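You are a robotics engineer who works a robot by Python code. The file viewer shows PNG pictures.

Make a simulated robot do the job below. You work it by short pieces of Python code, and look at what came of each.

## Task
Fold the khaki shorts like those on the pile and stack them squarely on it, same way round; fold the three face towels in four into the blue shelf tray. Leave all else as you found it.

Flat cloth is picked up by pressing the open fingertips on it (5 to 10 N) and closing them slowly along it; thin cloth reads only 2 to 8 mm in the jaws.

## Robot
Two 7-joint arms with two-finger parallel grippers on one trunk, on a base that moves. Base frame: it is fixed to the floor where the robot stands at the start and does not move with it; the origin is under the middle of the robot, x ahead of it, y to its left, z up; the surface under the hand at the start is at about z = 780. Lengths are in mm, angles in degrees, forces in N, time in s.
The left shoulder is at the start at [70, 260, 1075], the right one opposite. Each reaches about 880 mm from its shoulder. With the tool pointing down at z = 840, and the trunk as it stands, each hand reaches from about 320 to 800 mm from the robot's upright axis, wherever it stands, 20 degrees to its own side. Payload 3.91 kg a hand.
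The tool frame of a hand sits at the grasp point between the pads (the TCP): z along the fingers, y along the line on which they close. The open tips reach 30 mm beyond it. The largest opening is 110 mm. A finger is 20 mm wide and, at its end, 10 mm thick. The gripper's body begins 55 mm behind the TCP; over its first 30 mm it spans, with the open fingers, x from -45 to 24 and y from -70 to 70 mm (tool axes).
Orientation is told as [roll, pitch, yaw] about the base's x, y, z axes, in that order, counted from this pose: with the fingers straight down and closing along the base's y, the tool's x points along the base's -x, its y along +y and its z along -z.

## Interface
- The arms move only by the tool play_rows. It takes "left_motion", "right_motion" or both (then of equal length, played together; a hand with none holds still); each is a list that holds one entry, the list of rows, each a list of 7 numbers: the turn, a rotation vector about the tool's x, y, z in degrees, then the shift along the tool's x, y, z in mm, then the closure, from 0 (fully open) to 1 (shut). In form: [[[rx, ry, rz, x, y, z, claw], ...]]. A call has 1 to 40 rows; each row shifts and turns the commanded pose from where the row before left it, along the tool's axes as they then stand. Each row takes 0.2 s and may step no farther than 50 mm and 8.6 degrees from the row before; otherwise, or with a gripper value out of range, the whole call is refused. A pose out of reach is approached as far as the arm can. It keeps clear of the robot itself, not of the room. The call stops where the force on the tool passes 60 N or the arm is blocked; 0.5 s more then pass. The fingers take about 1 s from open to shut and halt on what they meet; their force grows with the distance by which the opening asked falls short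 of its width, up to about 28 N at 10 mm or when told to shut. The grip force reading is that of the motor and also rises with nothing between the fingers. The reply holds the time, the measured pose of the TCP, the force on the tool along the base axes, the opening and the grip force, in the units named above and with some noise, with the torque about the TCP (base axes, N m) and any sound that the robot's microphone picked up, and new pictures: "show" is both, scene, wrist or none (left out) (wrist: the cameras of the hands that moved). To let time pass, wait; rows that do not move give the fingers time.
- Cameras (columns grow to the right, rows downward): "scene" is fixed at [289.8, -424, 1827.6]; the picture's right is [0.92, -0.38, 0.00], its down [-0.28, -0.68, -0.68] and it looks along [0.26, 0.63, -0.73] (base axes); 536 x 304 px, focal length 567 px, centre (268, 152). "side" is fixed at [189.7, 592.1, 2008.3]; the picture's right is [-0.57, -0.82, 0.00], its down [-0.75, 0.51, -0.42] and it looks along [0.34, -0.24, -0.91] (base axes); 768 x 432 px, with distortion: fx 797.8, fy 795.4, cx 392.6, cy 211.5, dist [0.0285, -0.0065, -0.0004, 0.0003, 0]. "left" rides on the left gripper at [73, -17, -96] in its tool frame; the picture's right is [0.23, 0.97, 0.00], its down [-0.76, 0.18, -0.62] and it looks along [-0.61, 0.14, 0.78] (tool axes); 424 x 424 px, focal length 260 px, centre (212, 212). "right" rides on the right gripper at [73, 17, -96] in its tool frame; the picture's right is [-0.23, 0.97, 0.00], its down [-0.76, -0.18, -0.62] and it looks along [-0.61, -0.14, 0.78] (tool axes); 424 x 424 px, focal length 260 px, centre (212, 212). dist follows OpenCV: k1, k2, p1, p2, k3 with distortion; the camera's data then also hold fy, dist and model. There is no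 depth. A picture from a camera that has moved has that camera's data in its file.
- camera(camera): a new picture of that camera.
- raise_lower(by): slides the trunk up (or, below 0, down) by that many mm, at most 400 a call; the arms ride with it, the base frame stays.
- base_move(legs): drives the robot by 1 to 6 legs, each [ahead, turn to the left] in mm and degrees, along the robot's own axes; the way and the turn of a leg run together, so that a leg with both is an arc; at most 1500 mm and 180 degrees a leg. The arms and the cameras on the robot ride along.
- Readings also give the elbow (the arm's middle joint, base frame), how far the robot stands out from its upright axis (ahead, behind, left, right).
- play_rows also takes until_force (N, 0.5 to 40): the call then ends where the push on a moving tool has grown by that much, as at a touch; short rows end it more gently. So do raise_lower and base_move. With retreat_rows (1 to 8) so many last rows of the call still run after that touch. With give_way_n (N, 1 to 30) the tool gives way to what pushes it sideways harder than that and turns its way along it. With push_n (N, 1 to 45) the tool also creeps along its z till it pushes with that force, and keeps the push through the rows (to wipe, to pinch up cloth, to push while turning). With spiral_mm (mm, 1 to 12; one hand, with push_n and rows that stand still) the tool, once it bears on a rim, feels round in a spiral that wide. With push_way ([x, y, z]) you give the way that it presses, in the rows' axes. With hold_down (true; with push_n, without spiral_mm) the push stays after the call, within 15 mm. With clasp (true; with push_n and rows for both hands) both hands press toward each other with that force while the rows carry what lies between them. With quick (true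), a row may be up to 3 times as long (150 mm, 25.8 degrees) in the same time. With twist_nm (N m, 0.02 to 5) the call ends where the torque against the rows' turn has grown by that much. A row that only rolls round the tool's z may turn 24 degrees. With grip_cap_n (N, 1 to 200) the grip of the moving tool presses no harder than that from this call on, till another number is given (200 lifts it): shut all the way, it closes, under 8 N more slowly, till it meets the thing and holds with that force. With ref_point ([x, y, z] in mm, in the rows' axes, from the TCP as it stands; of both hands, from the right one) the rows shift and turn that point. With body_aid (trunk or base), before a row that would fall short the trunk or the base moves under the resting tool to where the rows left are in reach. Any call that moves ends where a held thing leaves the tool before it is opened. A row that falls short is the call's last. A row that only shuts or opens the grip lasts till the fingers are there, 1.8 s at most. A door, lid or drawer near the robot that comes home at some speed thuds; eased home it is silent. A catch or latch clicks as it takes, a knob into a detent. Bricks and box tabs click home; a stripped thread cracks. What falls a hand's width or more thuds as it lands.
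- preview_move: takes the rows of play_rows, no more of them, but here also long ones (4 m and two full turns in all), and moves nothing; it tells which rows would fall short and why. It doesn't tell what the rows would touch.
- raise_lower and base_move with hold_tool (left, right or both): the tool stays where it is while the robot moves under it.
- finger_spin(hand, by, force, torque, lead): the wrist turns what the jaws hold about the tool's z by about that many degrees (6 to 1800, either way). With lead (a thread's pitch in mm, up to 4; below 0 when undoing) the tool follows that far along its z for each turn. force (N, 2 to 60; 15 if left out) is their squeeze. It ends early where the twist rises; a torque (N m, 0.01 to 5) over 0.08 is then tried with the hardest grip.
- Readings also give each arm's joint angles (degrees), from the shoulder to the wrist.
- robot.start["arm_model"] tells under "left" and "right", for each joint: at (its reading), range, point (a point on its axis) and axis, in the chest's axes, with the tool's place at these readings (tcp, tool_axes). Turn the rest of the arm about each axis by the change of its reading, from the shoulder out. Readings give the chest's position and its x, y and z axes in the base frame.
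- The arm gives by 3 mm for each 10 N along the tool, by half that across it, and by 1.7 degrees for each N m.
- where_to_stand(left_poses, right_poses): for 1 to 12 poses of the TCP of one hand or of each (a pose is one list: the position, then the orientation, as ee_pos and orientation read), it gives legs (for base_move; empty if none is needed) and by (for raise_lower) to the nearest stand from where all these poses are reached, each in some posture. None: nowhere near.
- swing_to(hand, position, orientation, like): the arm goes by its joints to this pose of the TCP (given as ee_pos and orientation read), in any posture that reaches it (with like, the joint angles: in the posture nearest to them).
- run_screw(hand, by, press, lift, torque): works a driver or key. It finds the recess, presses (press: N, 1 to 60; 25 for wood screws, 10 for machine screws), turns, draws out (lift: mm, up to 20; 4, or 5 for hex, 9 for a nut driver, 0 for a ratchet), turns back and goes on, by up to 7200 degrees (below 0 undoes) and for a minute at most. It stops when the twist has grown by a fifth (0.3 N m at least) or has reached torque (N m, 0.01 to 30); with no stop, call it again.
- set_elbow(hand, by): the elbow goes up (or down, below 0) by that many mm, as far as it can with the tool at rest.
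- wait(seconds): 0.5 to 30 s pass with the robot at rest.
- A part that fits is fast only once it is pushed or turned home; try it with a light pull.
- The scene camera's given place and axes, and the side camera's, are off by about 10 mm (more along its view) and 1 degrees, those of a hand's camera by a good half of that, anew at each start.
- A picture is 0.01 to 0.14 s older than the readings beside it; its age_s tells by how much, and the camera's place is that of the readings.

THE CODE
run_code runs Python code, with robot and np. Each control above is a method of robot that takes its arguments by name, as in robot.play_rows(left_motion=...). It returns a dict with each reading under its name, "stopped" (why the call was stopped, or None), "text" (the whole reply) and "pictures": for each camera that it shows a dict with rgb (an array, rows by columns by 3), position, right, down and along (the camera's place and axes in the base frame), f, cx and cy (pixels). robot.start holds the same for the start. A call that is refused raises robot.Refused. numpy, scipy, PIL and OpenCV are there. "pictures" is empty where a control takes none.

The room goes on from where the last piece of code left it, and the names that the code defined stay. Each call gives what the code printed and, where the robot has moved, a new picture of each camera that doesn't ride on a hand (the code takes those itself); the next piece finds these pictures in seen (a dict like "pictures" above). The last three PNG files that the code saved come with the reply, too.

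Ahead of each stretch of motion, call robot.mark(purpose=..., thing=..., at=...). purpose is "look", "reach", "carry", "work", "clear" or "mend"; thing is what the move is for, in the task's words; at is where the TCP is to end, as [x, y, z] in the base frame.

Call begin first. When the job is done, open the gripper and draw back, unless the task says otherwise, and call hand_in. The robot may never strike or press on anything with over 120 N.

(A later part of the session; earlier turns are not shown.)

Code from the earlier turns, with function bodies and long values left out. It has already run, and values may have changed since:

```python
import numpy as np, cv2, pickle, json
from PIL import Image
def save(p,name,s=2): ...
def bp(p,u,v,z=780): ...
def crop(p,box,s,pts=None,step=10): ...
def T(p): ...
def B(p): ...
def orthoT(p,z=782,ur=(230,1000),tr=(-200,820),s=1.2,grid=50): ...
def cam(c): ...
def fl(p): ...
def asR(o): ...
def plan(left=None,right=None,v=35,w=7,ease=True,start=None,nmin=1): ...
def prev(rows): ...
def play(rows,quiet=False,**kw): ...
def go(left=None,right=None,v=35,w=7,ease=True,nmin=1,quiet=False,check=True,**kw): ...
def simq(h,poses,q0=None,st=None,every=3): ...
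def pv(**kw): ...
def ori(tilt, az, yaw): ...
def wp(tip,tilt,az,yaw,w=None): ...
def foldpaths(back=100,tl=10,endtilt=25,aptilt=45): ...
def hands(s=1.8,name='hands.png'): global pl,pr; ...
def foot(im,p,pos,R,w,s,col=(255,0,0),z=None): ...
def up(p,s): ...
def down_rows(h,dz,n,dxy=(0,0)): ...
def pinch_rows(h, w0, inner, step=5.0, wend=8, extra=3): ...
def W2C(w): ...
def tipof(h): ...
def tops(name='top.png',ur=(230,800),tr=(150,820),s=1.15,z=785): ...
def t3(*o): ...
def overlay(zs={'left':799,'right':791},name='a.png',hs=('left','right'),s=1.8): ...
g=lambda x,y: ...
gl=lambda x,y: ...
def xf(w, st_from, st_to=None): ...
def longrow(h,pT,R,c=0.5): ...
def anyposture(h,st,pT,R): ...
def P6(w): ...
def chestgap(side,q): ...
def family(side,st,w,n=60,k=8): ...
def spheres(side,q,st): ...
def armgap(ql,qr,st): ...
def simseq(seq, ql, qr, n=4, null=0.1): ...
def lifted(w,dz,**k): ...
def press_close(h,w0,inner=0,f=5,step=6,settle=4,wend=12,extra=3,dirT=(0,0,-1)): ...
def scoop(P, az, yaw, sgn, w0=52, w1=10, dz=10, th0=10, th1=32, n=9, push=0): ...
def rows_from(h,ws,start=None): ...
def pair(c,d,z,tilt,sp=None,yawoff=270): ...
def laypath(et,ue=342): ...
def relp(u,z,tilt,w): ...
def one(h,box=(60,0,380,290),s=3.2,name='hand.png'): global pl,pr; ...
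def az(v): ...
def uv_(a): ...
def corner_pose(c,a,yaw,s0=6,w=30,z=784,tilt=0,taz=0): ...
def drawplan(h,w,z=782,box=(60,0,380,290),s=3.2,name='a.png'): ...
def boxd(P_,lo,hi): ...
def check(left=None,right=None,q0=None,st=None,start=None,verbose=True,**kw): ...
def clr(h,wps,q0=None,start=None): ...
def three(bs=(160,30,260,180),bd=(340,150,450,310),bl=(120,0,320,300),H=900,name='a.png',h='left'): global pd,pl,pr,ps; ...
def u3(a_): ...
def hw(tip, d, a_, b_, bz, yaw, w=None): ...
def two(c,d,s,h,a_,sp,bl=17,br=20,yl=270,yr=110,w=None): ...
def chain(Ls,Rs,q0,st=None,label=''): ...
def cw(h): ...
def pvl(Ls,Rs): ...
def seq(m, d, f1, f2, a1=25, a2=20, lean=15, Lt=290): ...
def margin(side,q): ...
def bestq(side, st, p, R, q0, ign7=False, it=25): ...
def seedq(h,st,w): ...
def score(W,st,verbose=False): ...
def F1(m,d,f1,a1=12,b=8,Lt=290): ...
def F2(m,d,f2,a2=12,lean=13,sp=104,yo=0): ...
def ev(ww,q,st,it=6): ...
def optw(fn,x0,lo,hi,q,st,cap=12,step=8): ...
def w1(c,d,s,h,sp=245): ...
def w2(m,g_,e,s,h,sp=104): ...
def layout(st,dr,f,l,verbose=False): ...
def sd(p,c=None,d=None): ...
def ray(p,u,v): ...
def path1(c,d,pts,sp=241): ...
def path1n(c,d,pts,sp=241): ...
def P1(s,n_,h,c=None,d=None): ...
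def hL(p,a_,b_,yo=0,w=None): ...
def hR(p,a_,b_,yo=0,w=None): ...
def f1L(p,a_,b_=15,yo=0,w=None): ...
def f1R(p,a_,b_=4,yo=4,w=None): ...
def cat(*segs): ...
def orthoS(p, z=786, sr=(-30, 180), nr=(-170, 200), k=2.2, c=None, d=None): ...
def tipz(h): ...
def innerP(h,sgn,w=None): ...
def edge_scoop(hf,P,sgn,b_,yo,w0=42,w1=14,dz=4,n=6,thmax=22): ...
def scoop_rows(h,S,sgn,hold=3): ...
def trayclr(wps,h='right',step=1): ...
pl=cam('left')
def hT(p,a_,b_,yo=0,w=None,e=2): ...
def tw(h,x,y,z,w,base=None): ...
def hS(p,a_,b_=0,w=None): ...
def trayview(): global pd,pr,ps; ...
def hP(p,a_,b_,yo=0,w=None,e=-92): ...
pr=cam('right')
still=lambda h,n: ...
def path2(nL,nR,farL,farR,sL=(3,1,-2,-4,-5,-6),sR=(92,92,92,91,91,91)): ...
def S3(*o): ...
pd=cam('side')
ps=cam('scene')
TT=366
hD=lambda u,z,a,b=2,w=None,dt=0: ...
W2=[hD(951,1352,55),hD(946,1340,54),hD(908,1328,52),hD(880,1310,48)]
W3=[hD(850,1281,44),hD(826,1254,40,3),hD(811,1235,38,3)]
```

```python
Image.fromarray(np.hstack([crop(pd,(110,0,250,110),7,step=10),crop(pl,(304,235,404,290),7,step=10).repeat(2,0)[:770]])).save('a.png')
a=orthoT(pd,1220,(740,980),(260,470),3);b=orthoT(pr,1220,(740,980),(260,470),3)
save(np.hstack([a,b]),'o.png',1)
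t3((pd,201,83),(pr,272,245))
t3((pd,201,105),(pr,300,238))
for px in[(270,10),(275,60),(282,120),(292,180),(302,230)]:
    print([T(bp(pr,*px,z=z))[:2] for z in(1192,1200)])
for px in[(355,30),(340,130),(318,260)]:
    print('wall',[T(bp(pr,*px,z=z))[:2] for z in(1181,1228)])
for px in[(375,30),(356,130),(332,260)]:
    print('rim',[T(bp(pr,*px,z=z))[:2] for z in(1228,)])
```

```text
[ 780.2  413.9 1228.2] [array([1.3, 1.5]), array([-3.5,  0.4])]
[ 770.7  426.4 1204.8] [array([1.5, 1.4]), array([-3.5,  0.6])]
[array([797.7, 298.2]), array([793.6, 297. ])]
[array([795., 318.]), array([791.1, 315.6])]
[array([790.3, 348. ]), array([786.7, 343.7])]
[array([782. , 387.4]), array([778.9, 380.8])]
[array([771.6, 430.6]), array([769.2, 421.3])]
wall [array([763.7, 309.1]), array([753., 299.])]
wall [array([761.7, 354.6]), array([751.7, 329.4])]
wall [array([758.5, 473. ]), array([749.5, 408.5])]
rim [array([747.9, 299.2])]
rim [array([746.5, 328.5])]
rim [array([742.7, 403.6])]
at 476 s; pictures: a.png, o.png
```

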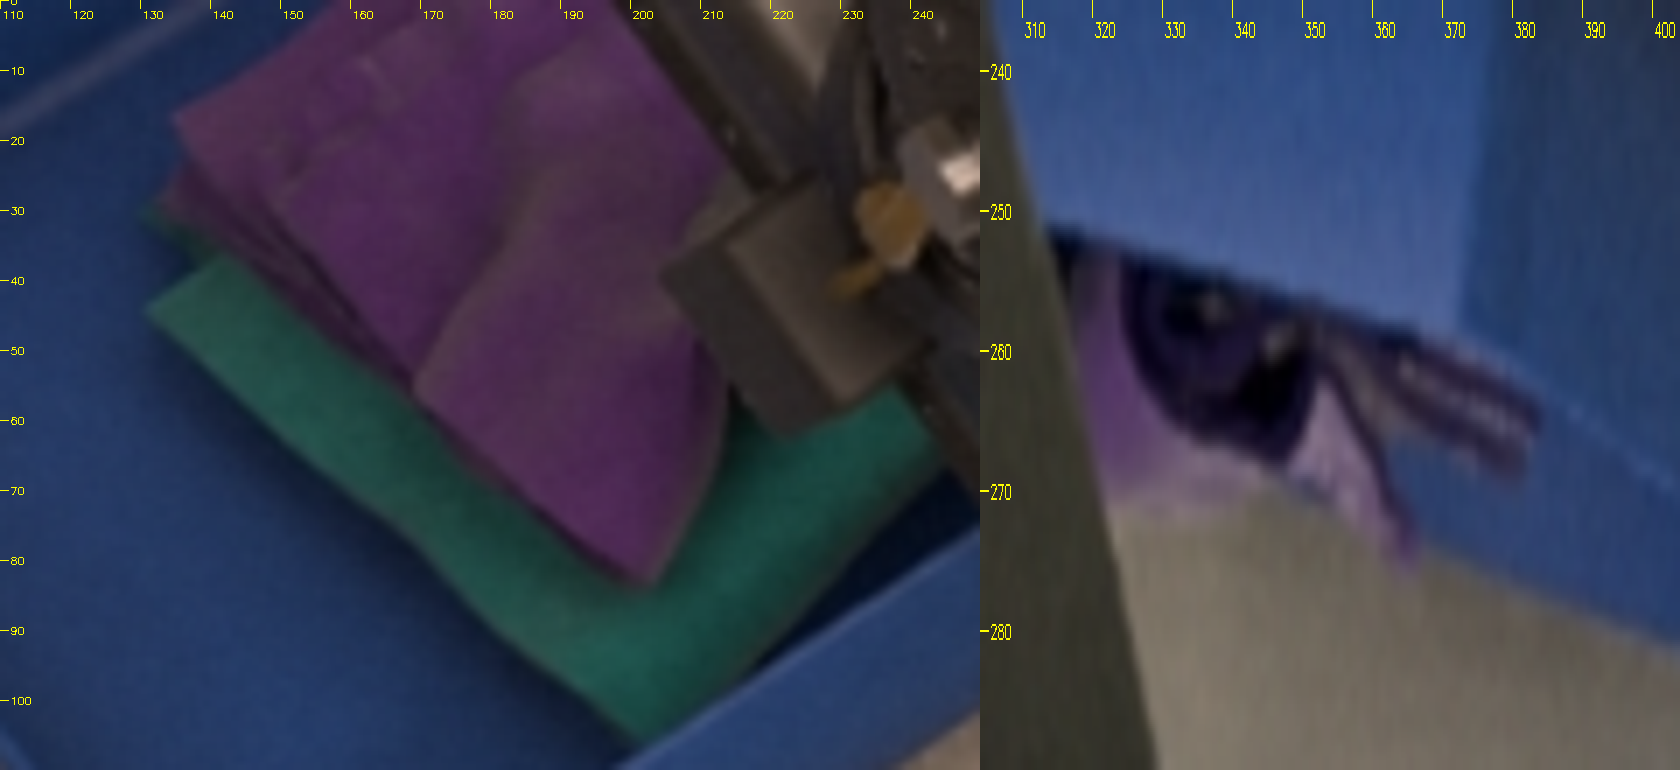

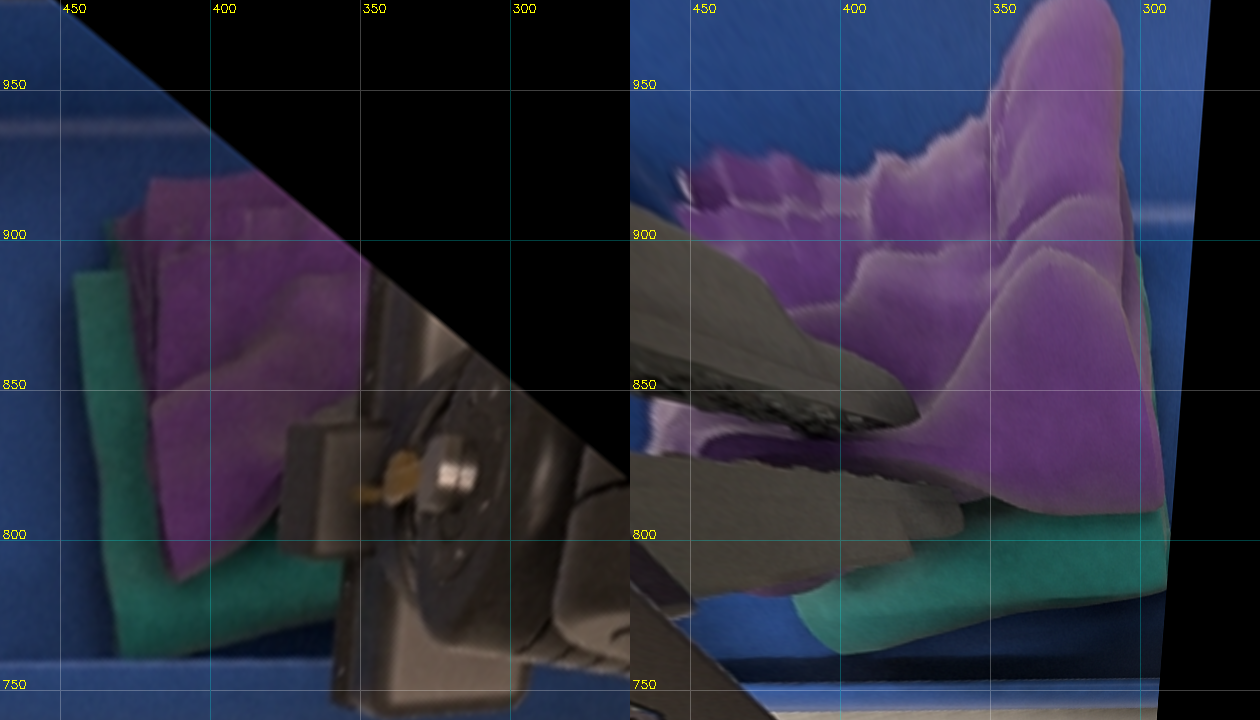

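```python
Ra=[hD(797,1229,38,3)]
Rb=[hD(794,1233,38,3,18),hD(789,1240,37,3,31)]
Rc=[hD(784,1262,35,3,34),hD(778,1292,33,3,36)]
for p,R,w in Ra+Rb+Rc:
    w=w or 9
    print([np.round((p+R@[0,sg*(w/2+k),30])[[0,2]]) for sg,k in((1,10),(1,0),(-1,0))])
trayclr(Ra+Rb+Rc)
rows=cat((None,Ra,dict(v=6,ease=False,nmin=3)),(None,Rb,dict(v=5,ease=False,nmin=5)),(None,Rc,dict(v=14)))
prev(rows)
robot.mark(purpose='carry',thing='purple face towel',at=fl(B(Ra[-1][0])))
play({'right':rows['right'][:3]},quiet=True)
robot.mark(purpose='clear',thing='purple face towel',at=fl(B(Rc[-1][0])))
play({'right':rows['right'][3:]})
hands();trayview()
```

```text
[array([ 785., 1221.]), array([ 793., 1227.]), array([ 800., 1233.])]
[array([ 778., 1222.]), array([ 786., 1228.]), array([ 800., 1239.])]
[array([ 768., 1225.]), array([ 776., 1231.]), array([ 801., 1250.])]
[array([ 761., 1247.]), array([ 770., 1253.]), array([ 797., 1273.])]
[array([ 754., 1278.]), array([ 762., 1283.]), array([ 793., 1303.])]
err 0.0 tray/wall/shelf [ 49. 147.  88.] [ 117.    3. -109.   77.  -71.   -2.   81.]
14 rows; every row is in reach
t=479.6 stop=None
 left: T[ 496.4  590.9 1256.8] o[ -9.9 -43.9 -65.9] F[-0.9  0.6 -0.2] w=41.9 g=0.1 q=[ 115.   62. -114.  121.  -40.   29.   82.] el=[ 250.  901. 1475.]
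 right: T[ 760.9  358.9 1317.4] o[-33.   -2.3  95.7] F[ 0.8 -0.1  0.1] w=34.8 g=0.0 q=[ 117.    3. -108.   78.  -72.   -3.   81.] el=[ 550.  113. 1563.]
 base T[ 95.7 282.2] h=10.6 chest z=1401.3
 EXTRA: right joints allow a turn about the tool's z of: [90.0, -270.0]
at 480 s; pictures: scene, side, hands.png, a.png
```

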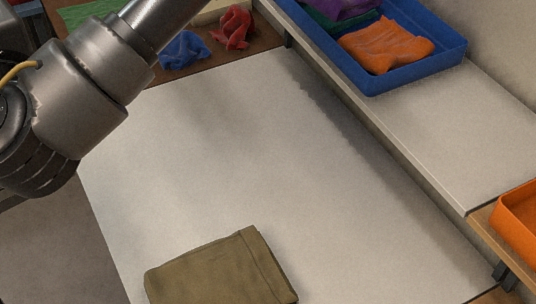

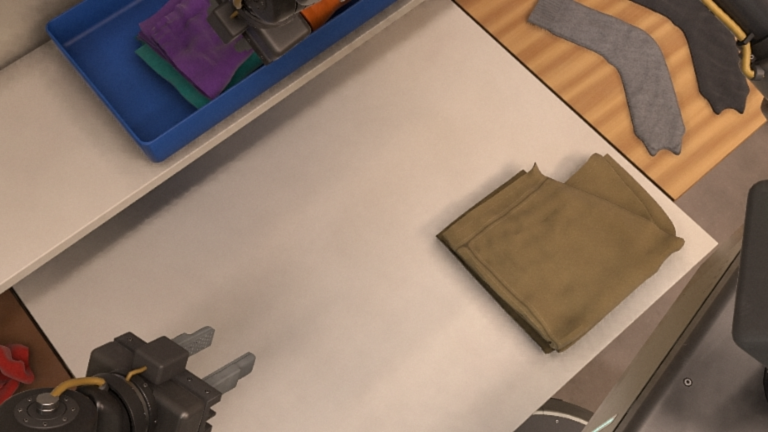

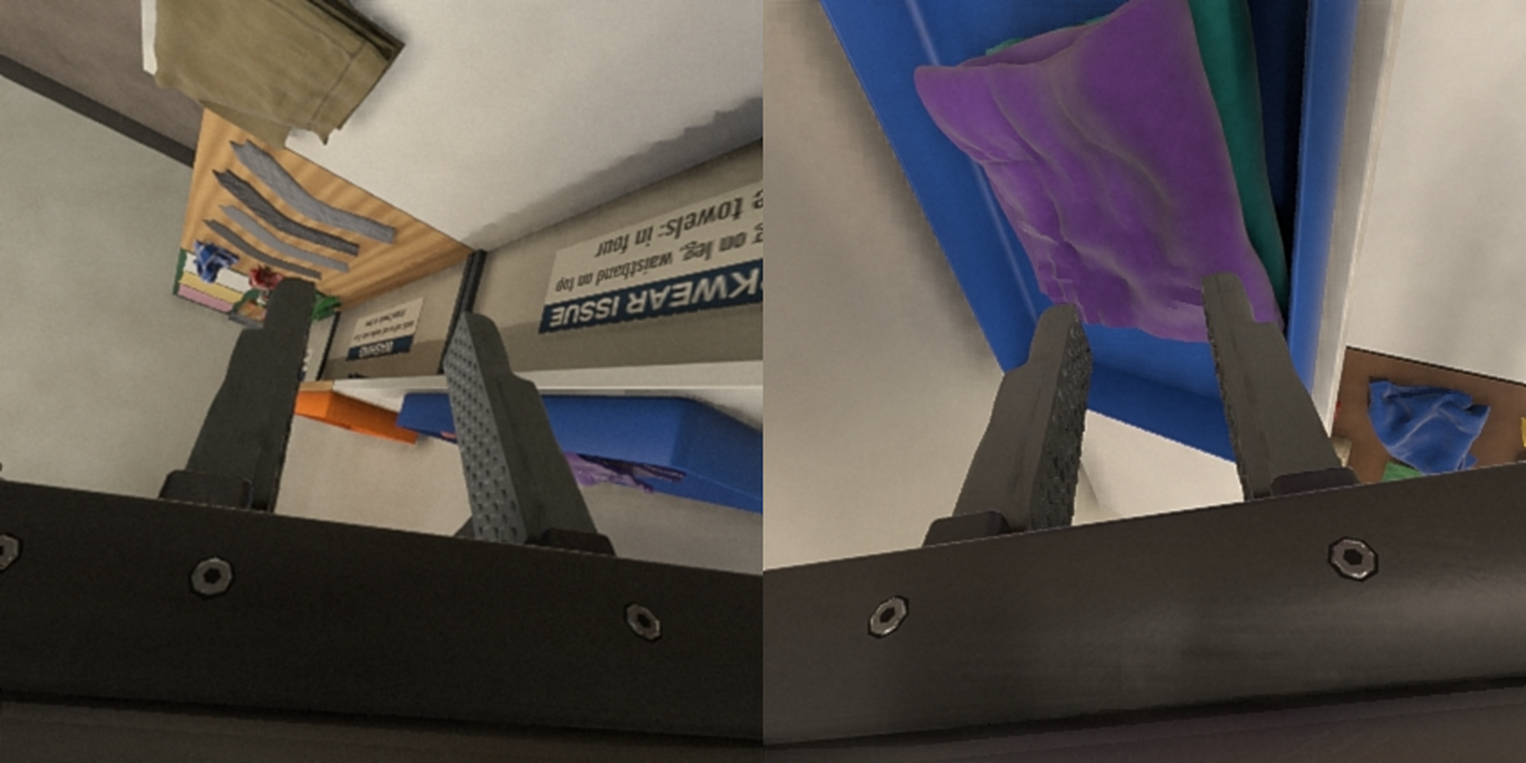

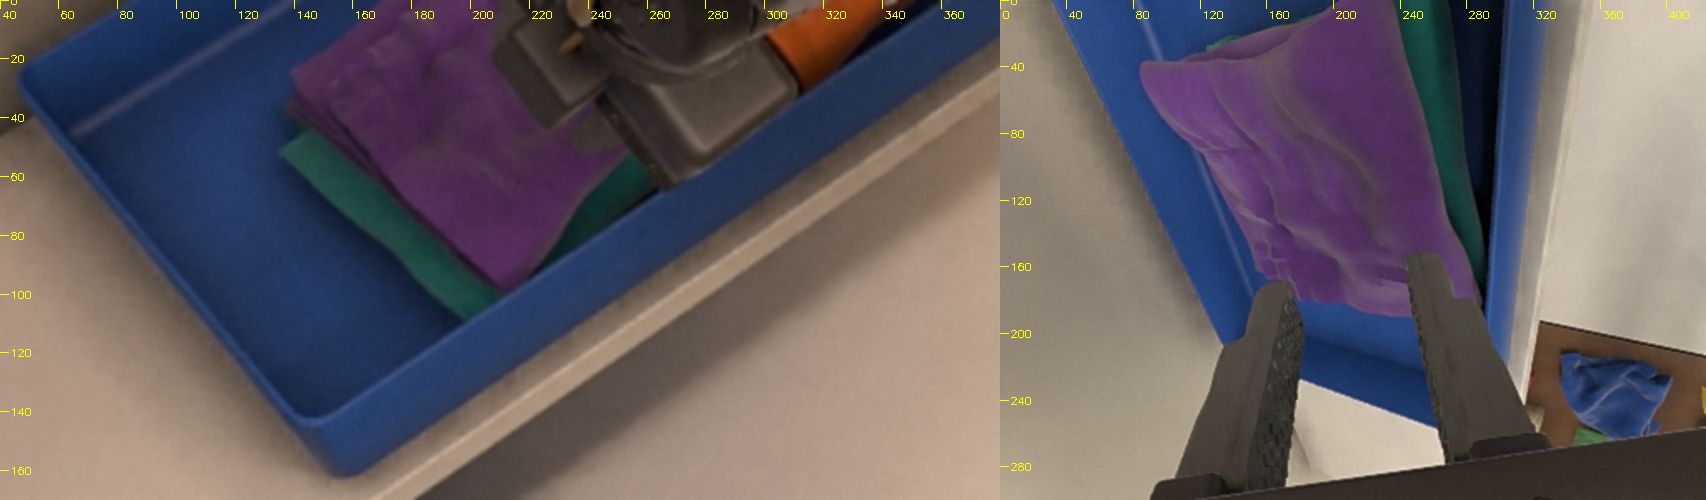

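```python
Image.fromarray(np.hstack([crop(pr,(70,0,310,200),4,step=20),crop(pl,(304,220,404,300),10,step=10)])).save('a.png')
Image.fromarray(crop(ps,(280,0,480,100),8,step=10)).save('b.png')
t3((pr,85,40),(pl,363,273))
a=orthoT(pd,1222,(740,980),(260,470),3);b=orthoT(pr,1222,(740,980),(260,470),3)
save(np.hstack([a,b]),'o.png',1)
```

```text
[ 983.   326.8 1212.2] [array([-13.4,  21.4]), array([ -7.6, -10.1])]
at 480 s; pictures: a.png, b.png, o.png
```

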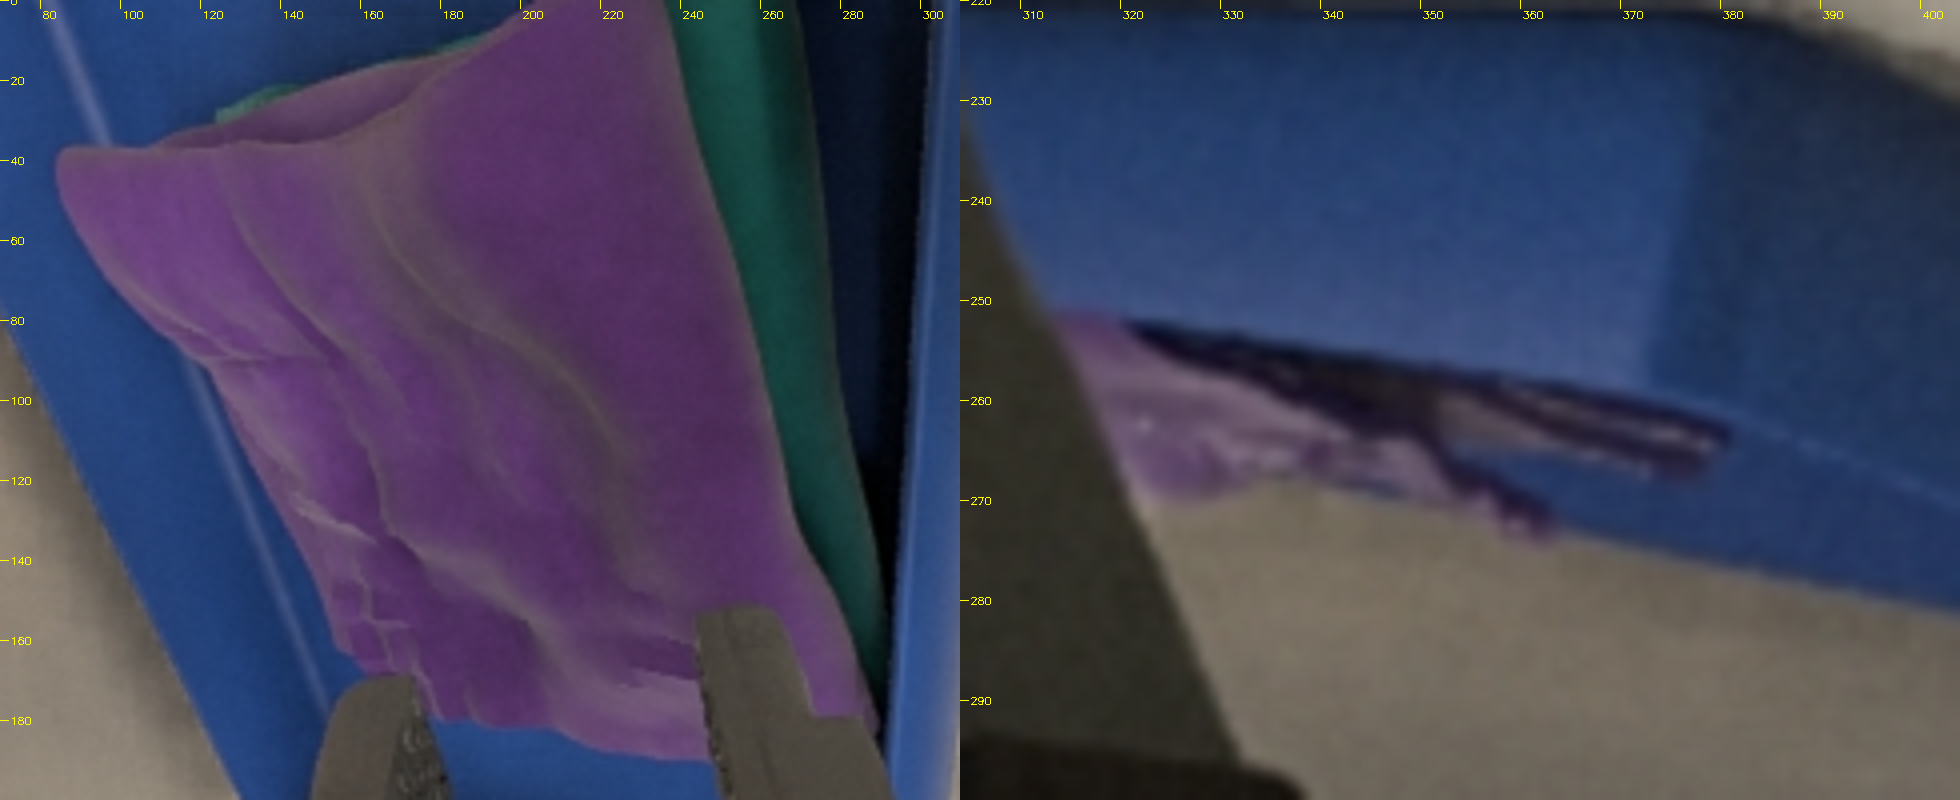

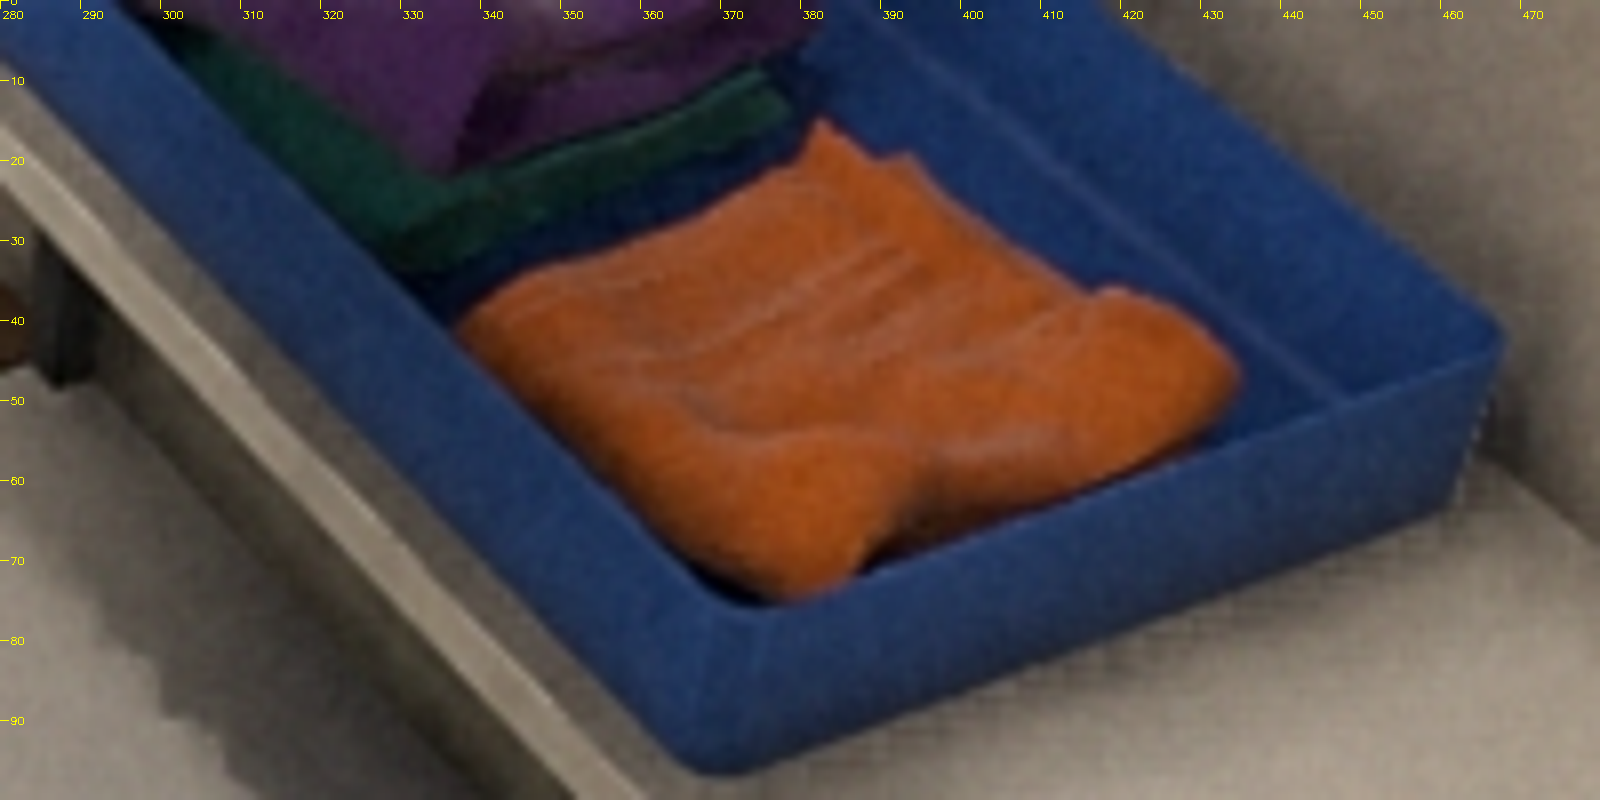

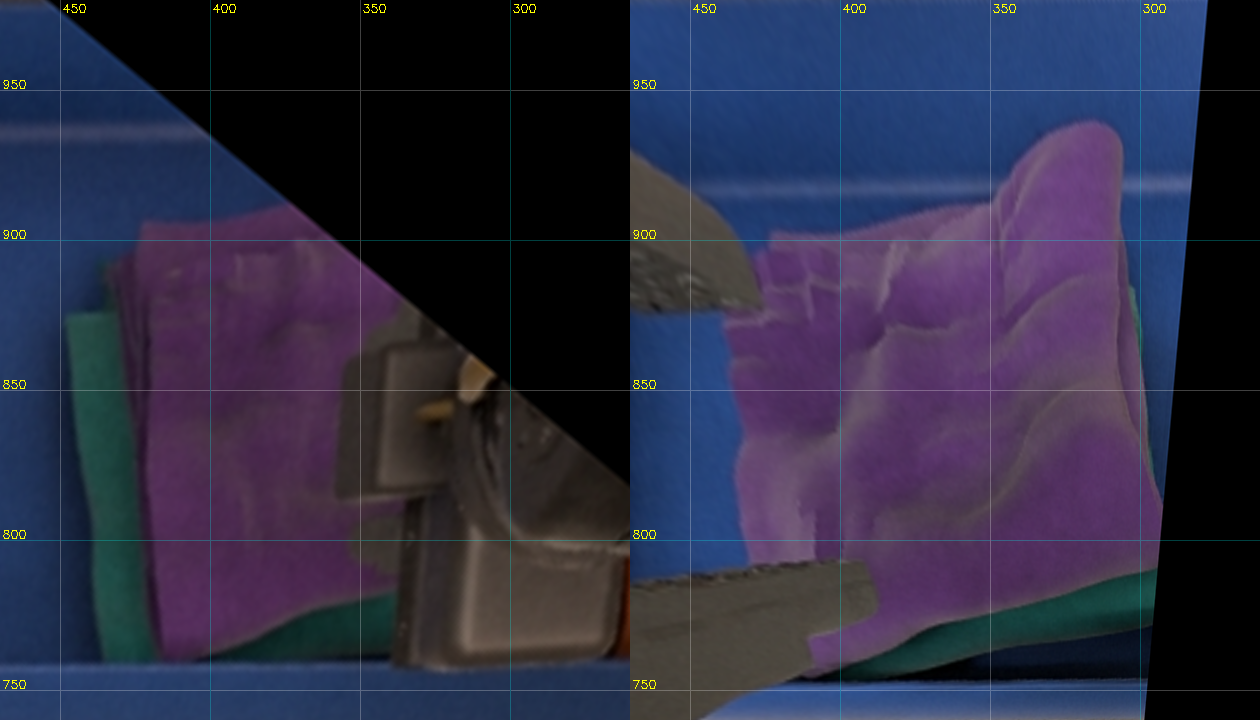

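```python
t3((pr,85,40),(pl,327,269))
t3((pr,153,162),(pl,363,273),(pd,139,23))
t3((pr,288,182),(pd,211,99))
Wr=[hw([735,335,1325],4,34,3,94,94,70),hw([610,270,1340],4,36,3,94,94,110)]
Wl=[(None,None,70),(None,None,110)]
q=check(left=Wl,right=Wr,v=30);print(pv(left=Wl,right=Wr,v=30));print(W2C(110),W2C(70))
```

```text
[ 918.1  308.  1239. ] [array([-4. ,  5.1]), array([-1.3, -2.1])]
[ 890.6  415.7 1236.4] [array([-0.9,  4.1]), array([4.5, 0.2]), array([ 8. , -1.2])]
[ 759.5  415.1 1219.5] [array([-3.9,  1.3]), array([2.2, 1.7])]
n 10 err 0.0 armgap 248.0 @ 0 shelf L/R [211.  95.] table [446. 493.] 
 qL [ 108.   62. -104.  120.  -45.   29.   81.] qR [ 138.   13. -108.  128.  -72.    1.  118.]
every row is in reach
0.0 0.36363636363636365
at 480 s; pictures: scene, side
```

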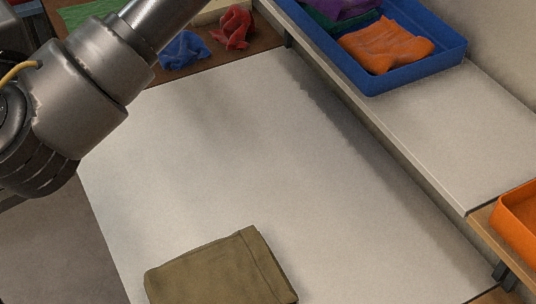

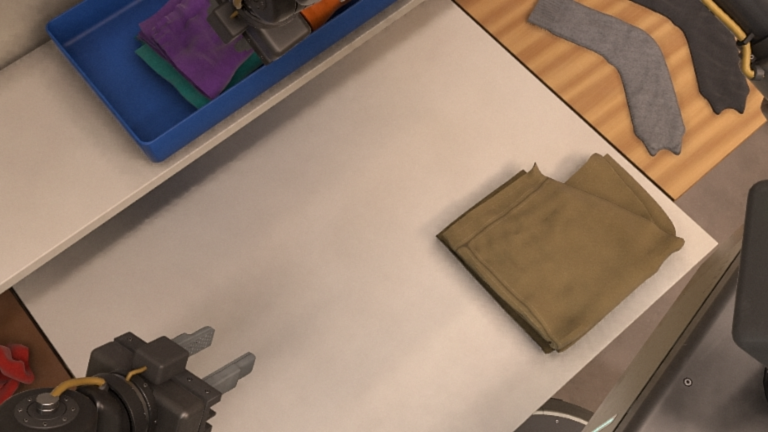

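```python
Wr=[hw([735,340,1322],4,34,3,94,94,70),hw([630,290,1335],4,36,3,94,94,110)]
robot.mark(purpose='clear',thing='blue shelf tray',at=fl(B(Wr[-1][0])))
go(left=Wl,right=Wr,v=30)
hands()
pd=cam('side');ps=cam('scene')
p0=robot.start['pictures']
print(p0.keys())
save(np.vstack([np.hstack([p0['side']['rgb'],pd['rgb']]),np.hstack([cv2.resize(p0['scene']['rgb'],(768,436)),cv2.resize(ps['rgb'],(768,436))])]),'cmp.png',1)
```

```text
t=481.7 stop=None
 left: T[ 496.3  591.5 1256.7] o[-10.1 -44.  -65.8] F[-1.1  0.5 -0.2] w=109.9 g=0.1 q=[ 115.   62. -114.  121.  -40.   29.   82.] el=[ 249.  901. 1475.]
 right: T[ 612.   287.4 1360.8] o[-35.8  -2.5  95.9] F[0.9 0.1 0.8] w=109.9 g=0.1 q=[ 137.   10. -111.  122.  -69.    0.  114.] el=[ 480.   48. 1671.]
 base T[ 95.7 282.2] h=10.6 chest z=1400.7
 EXTRA: left joints allow a turn about the tool's z of: [250.0, -90.0] | right joints allow a turn about the tool's z of: [50.0, -290.0]
dict_keys(['scene', 'right', 'left', 'side'])
at 482 s; pictures: scene, side, hands.png, cmp.png
```

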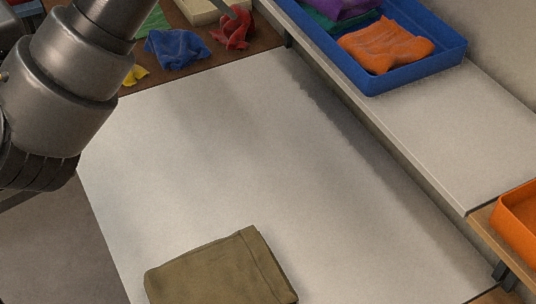

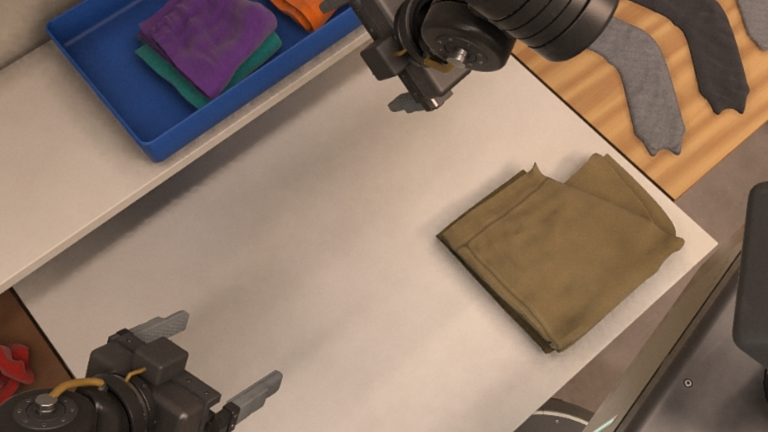

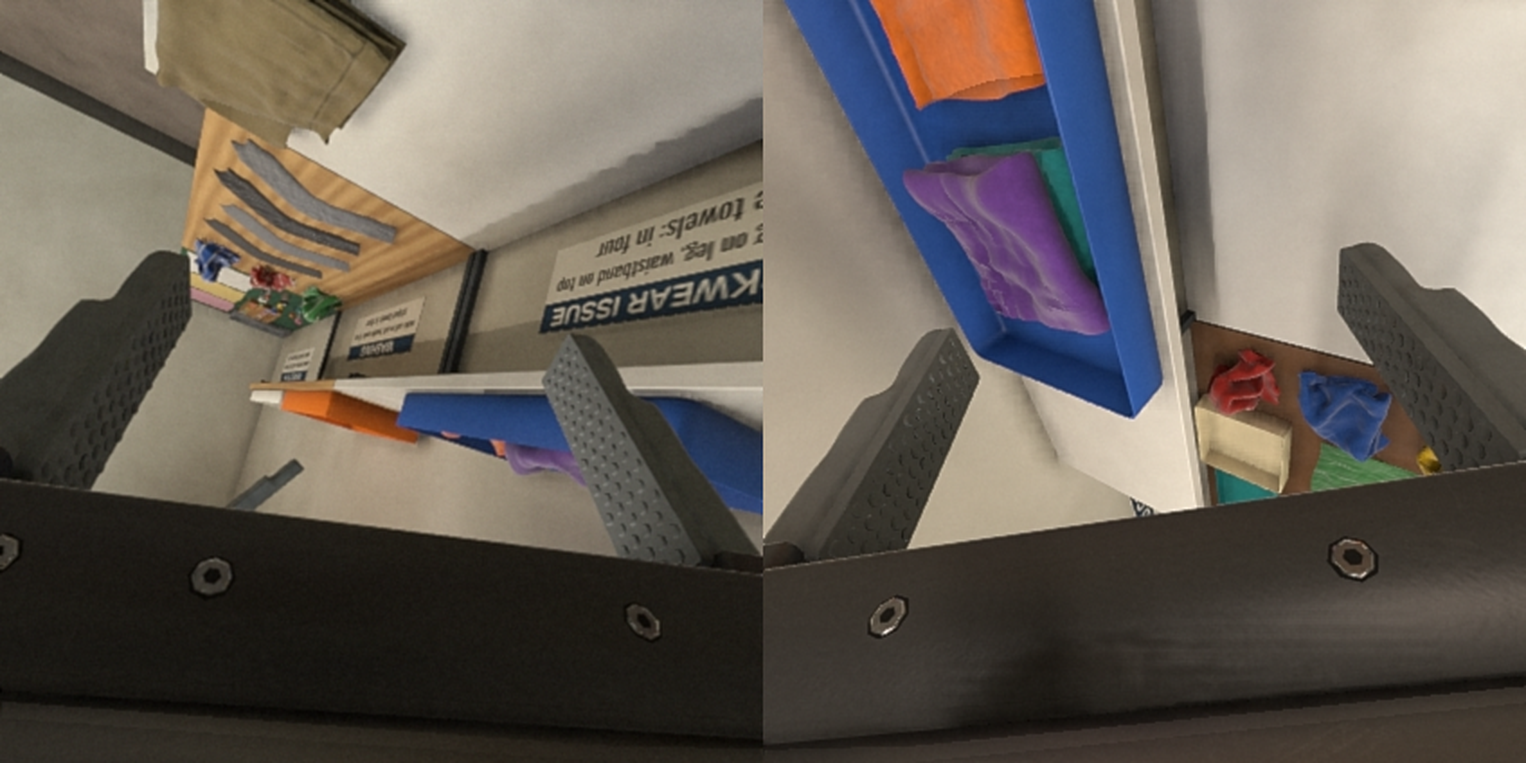

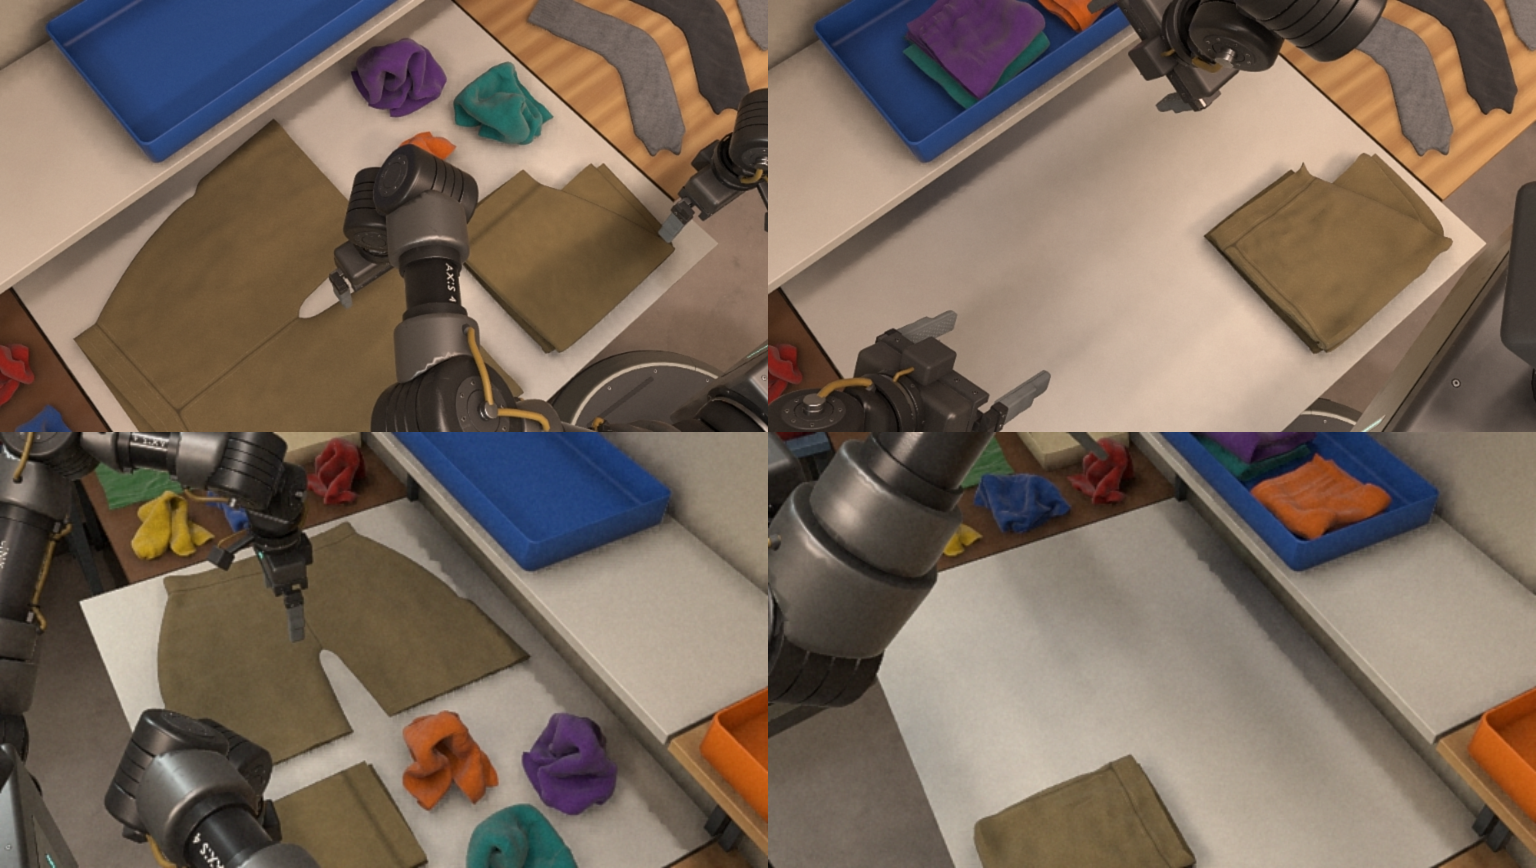

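Request:
hand_in()

```text
Handed in.
```

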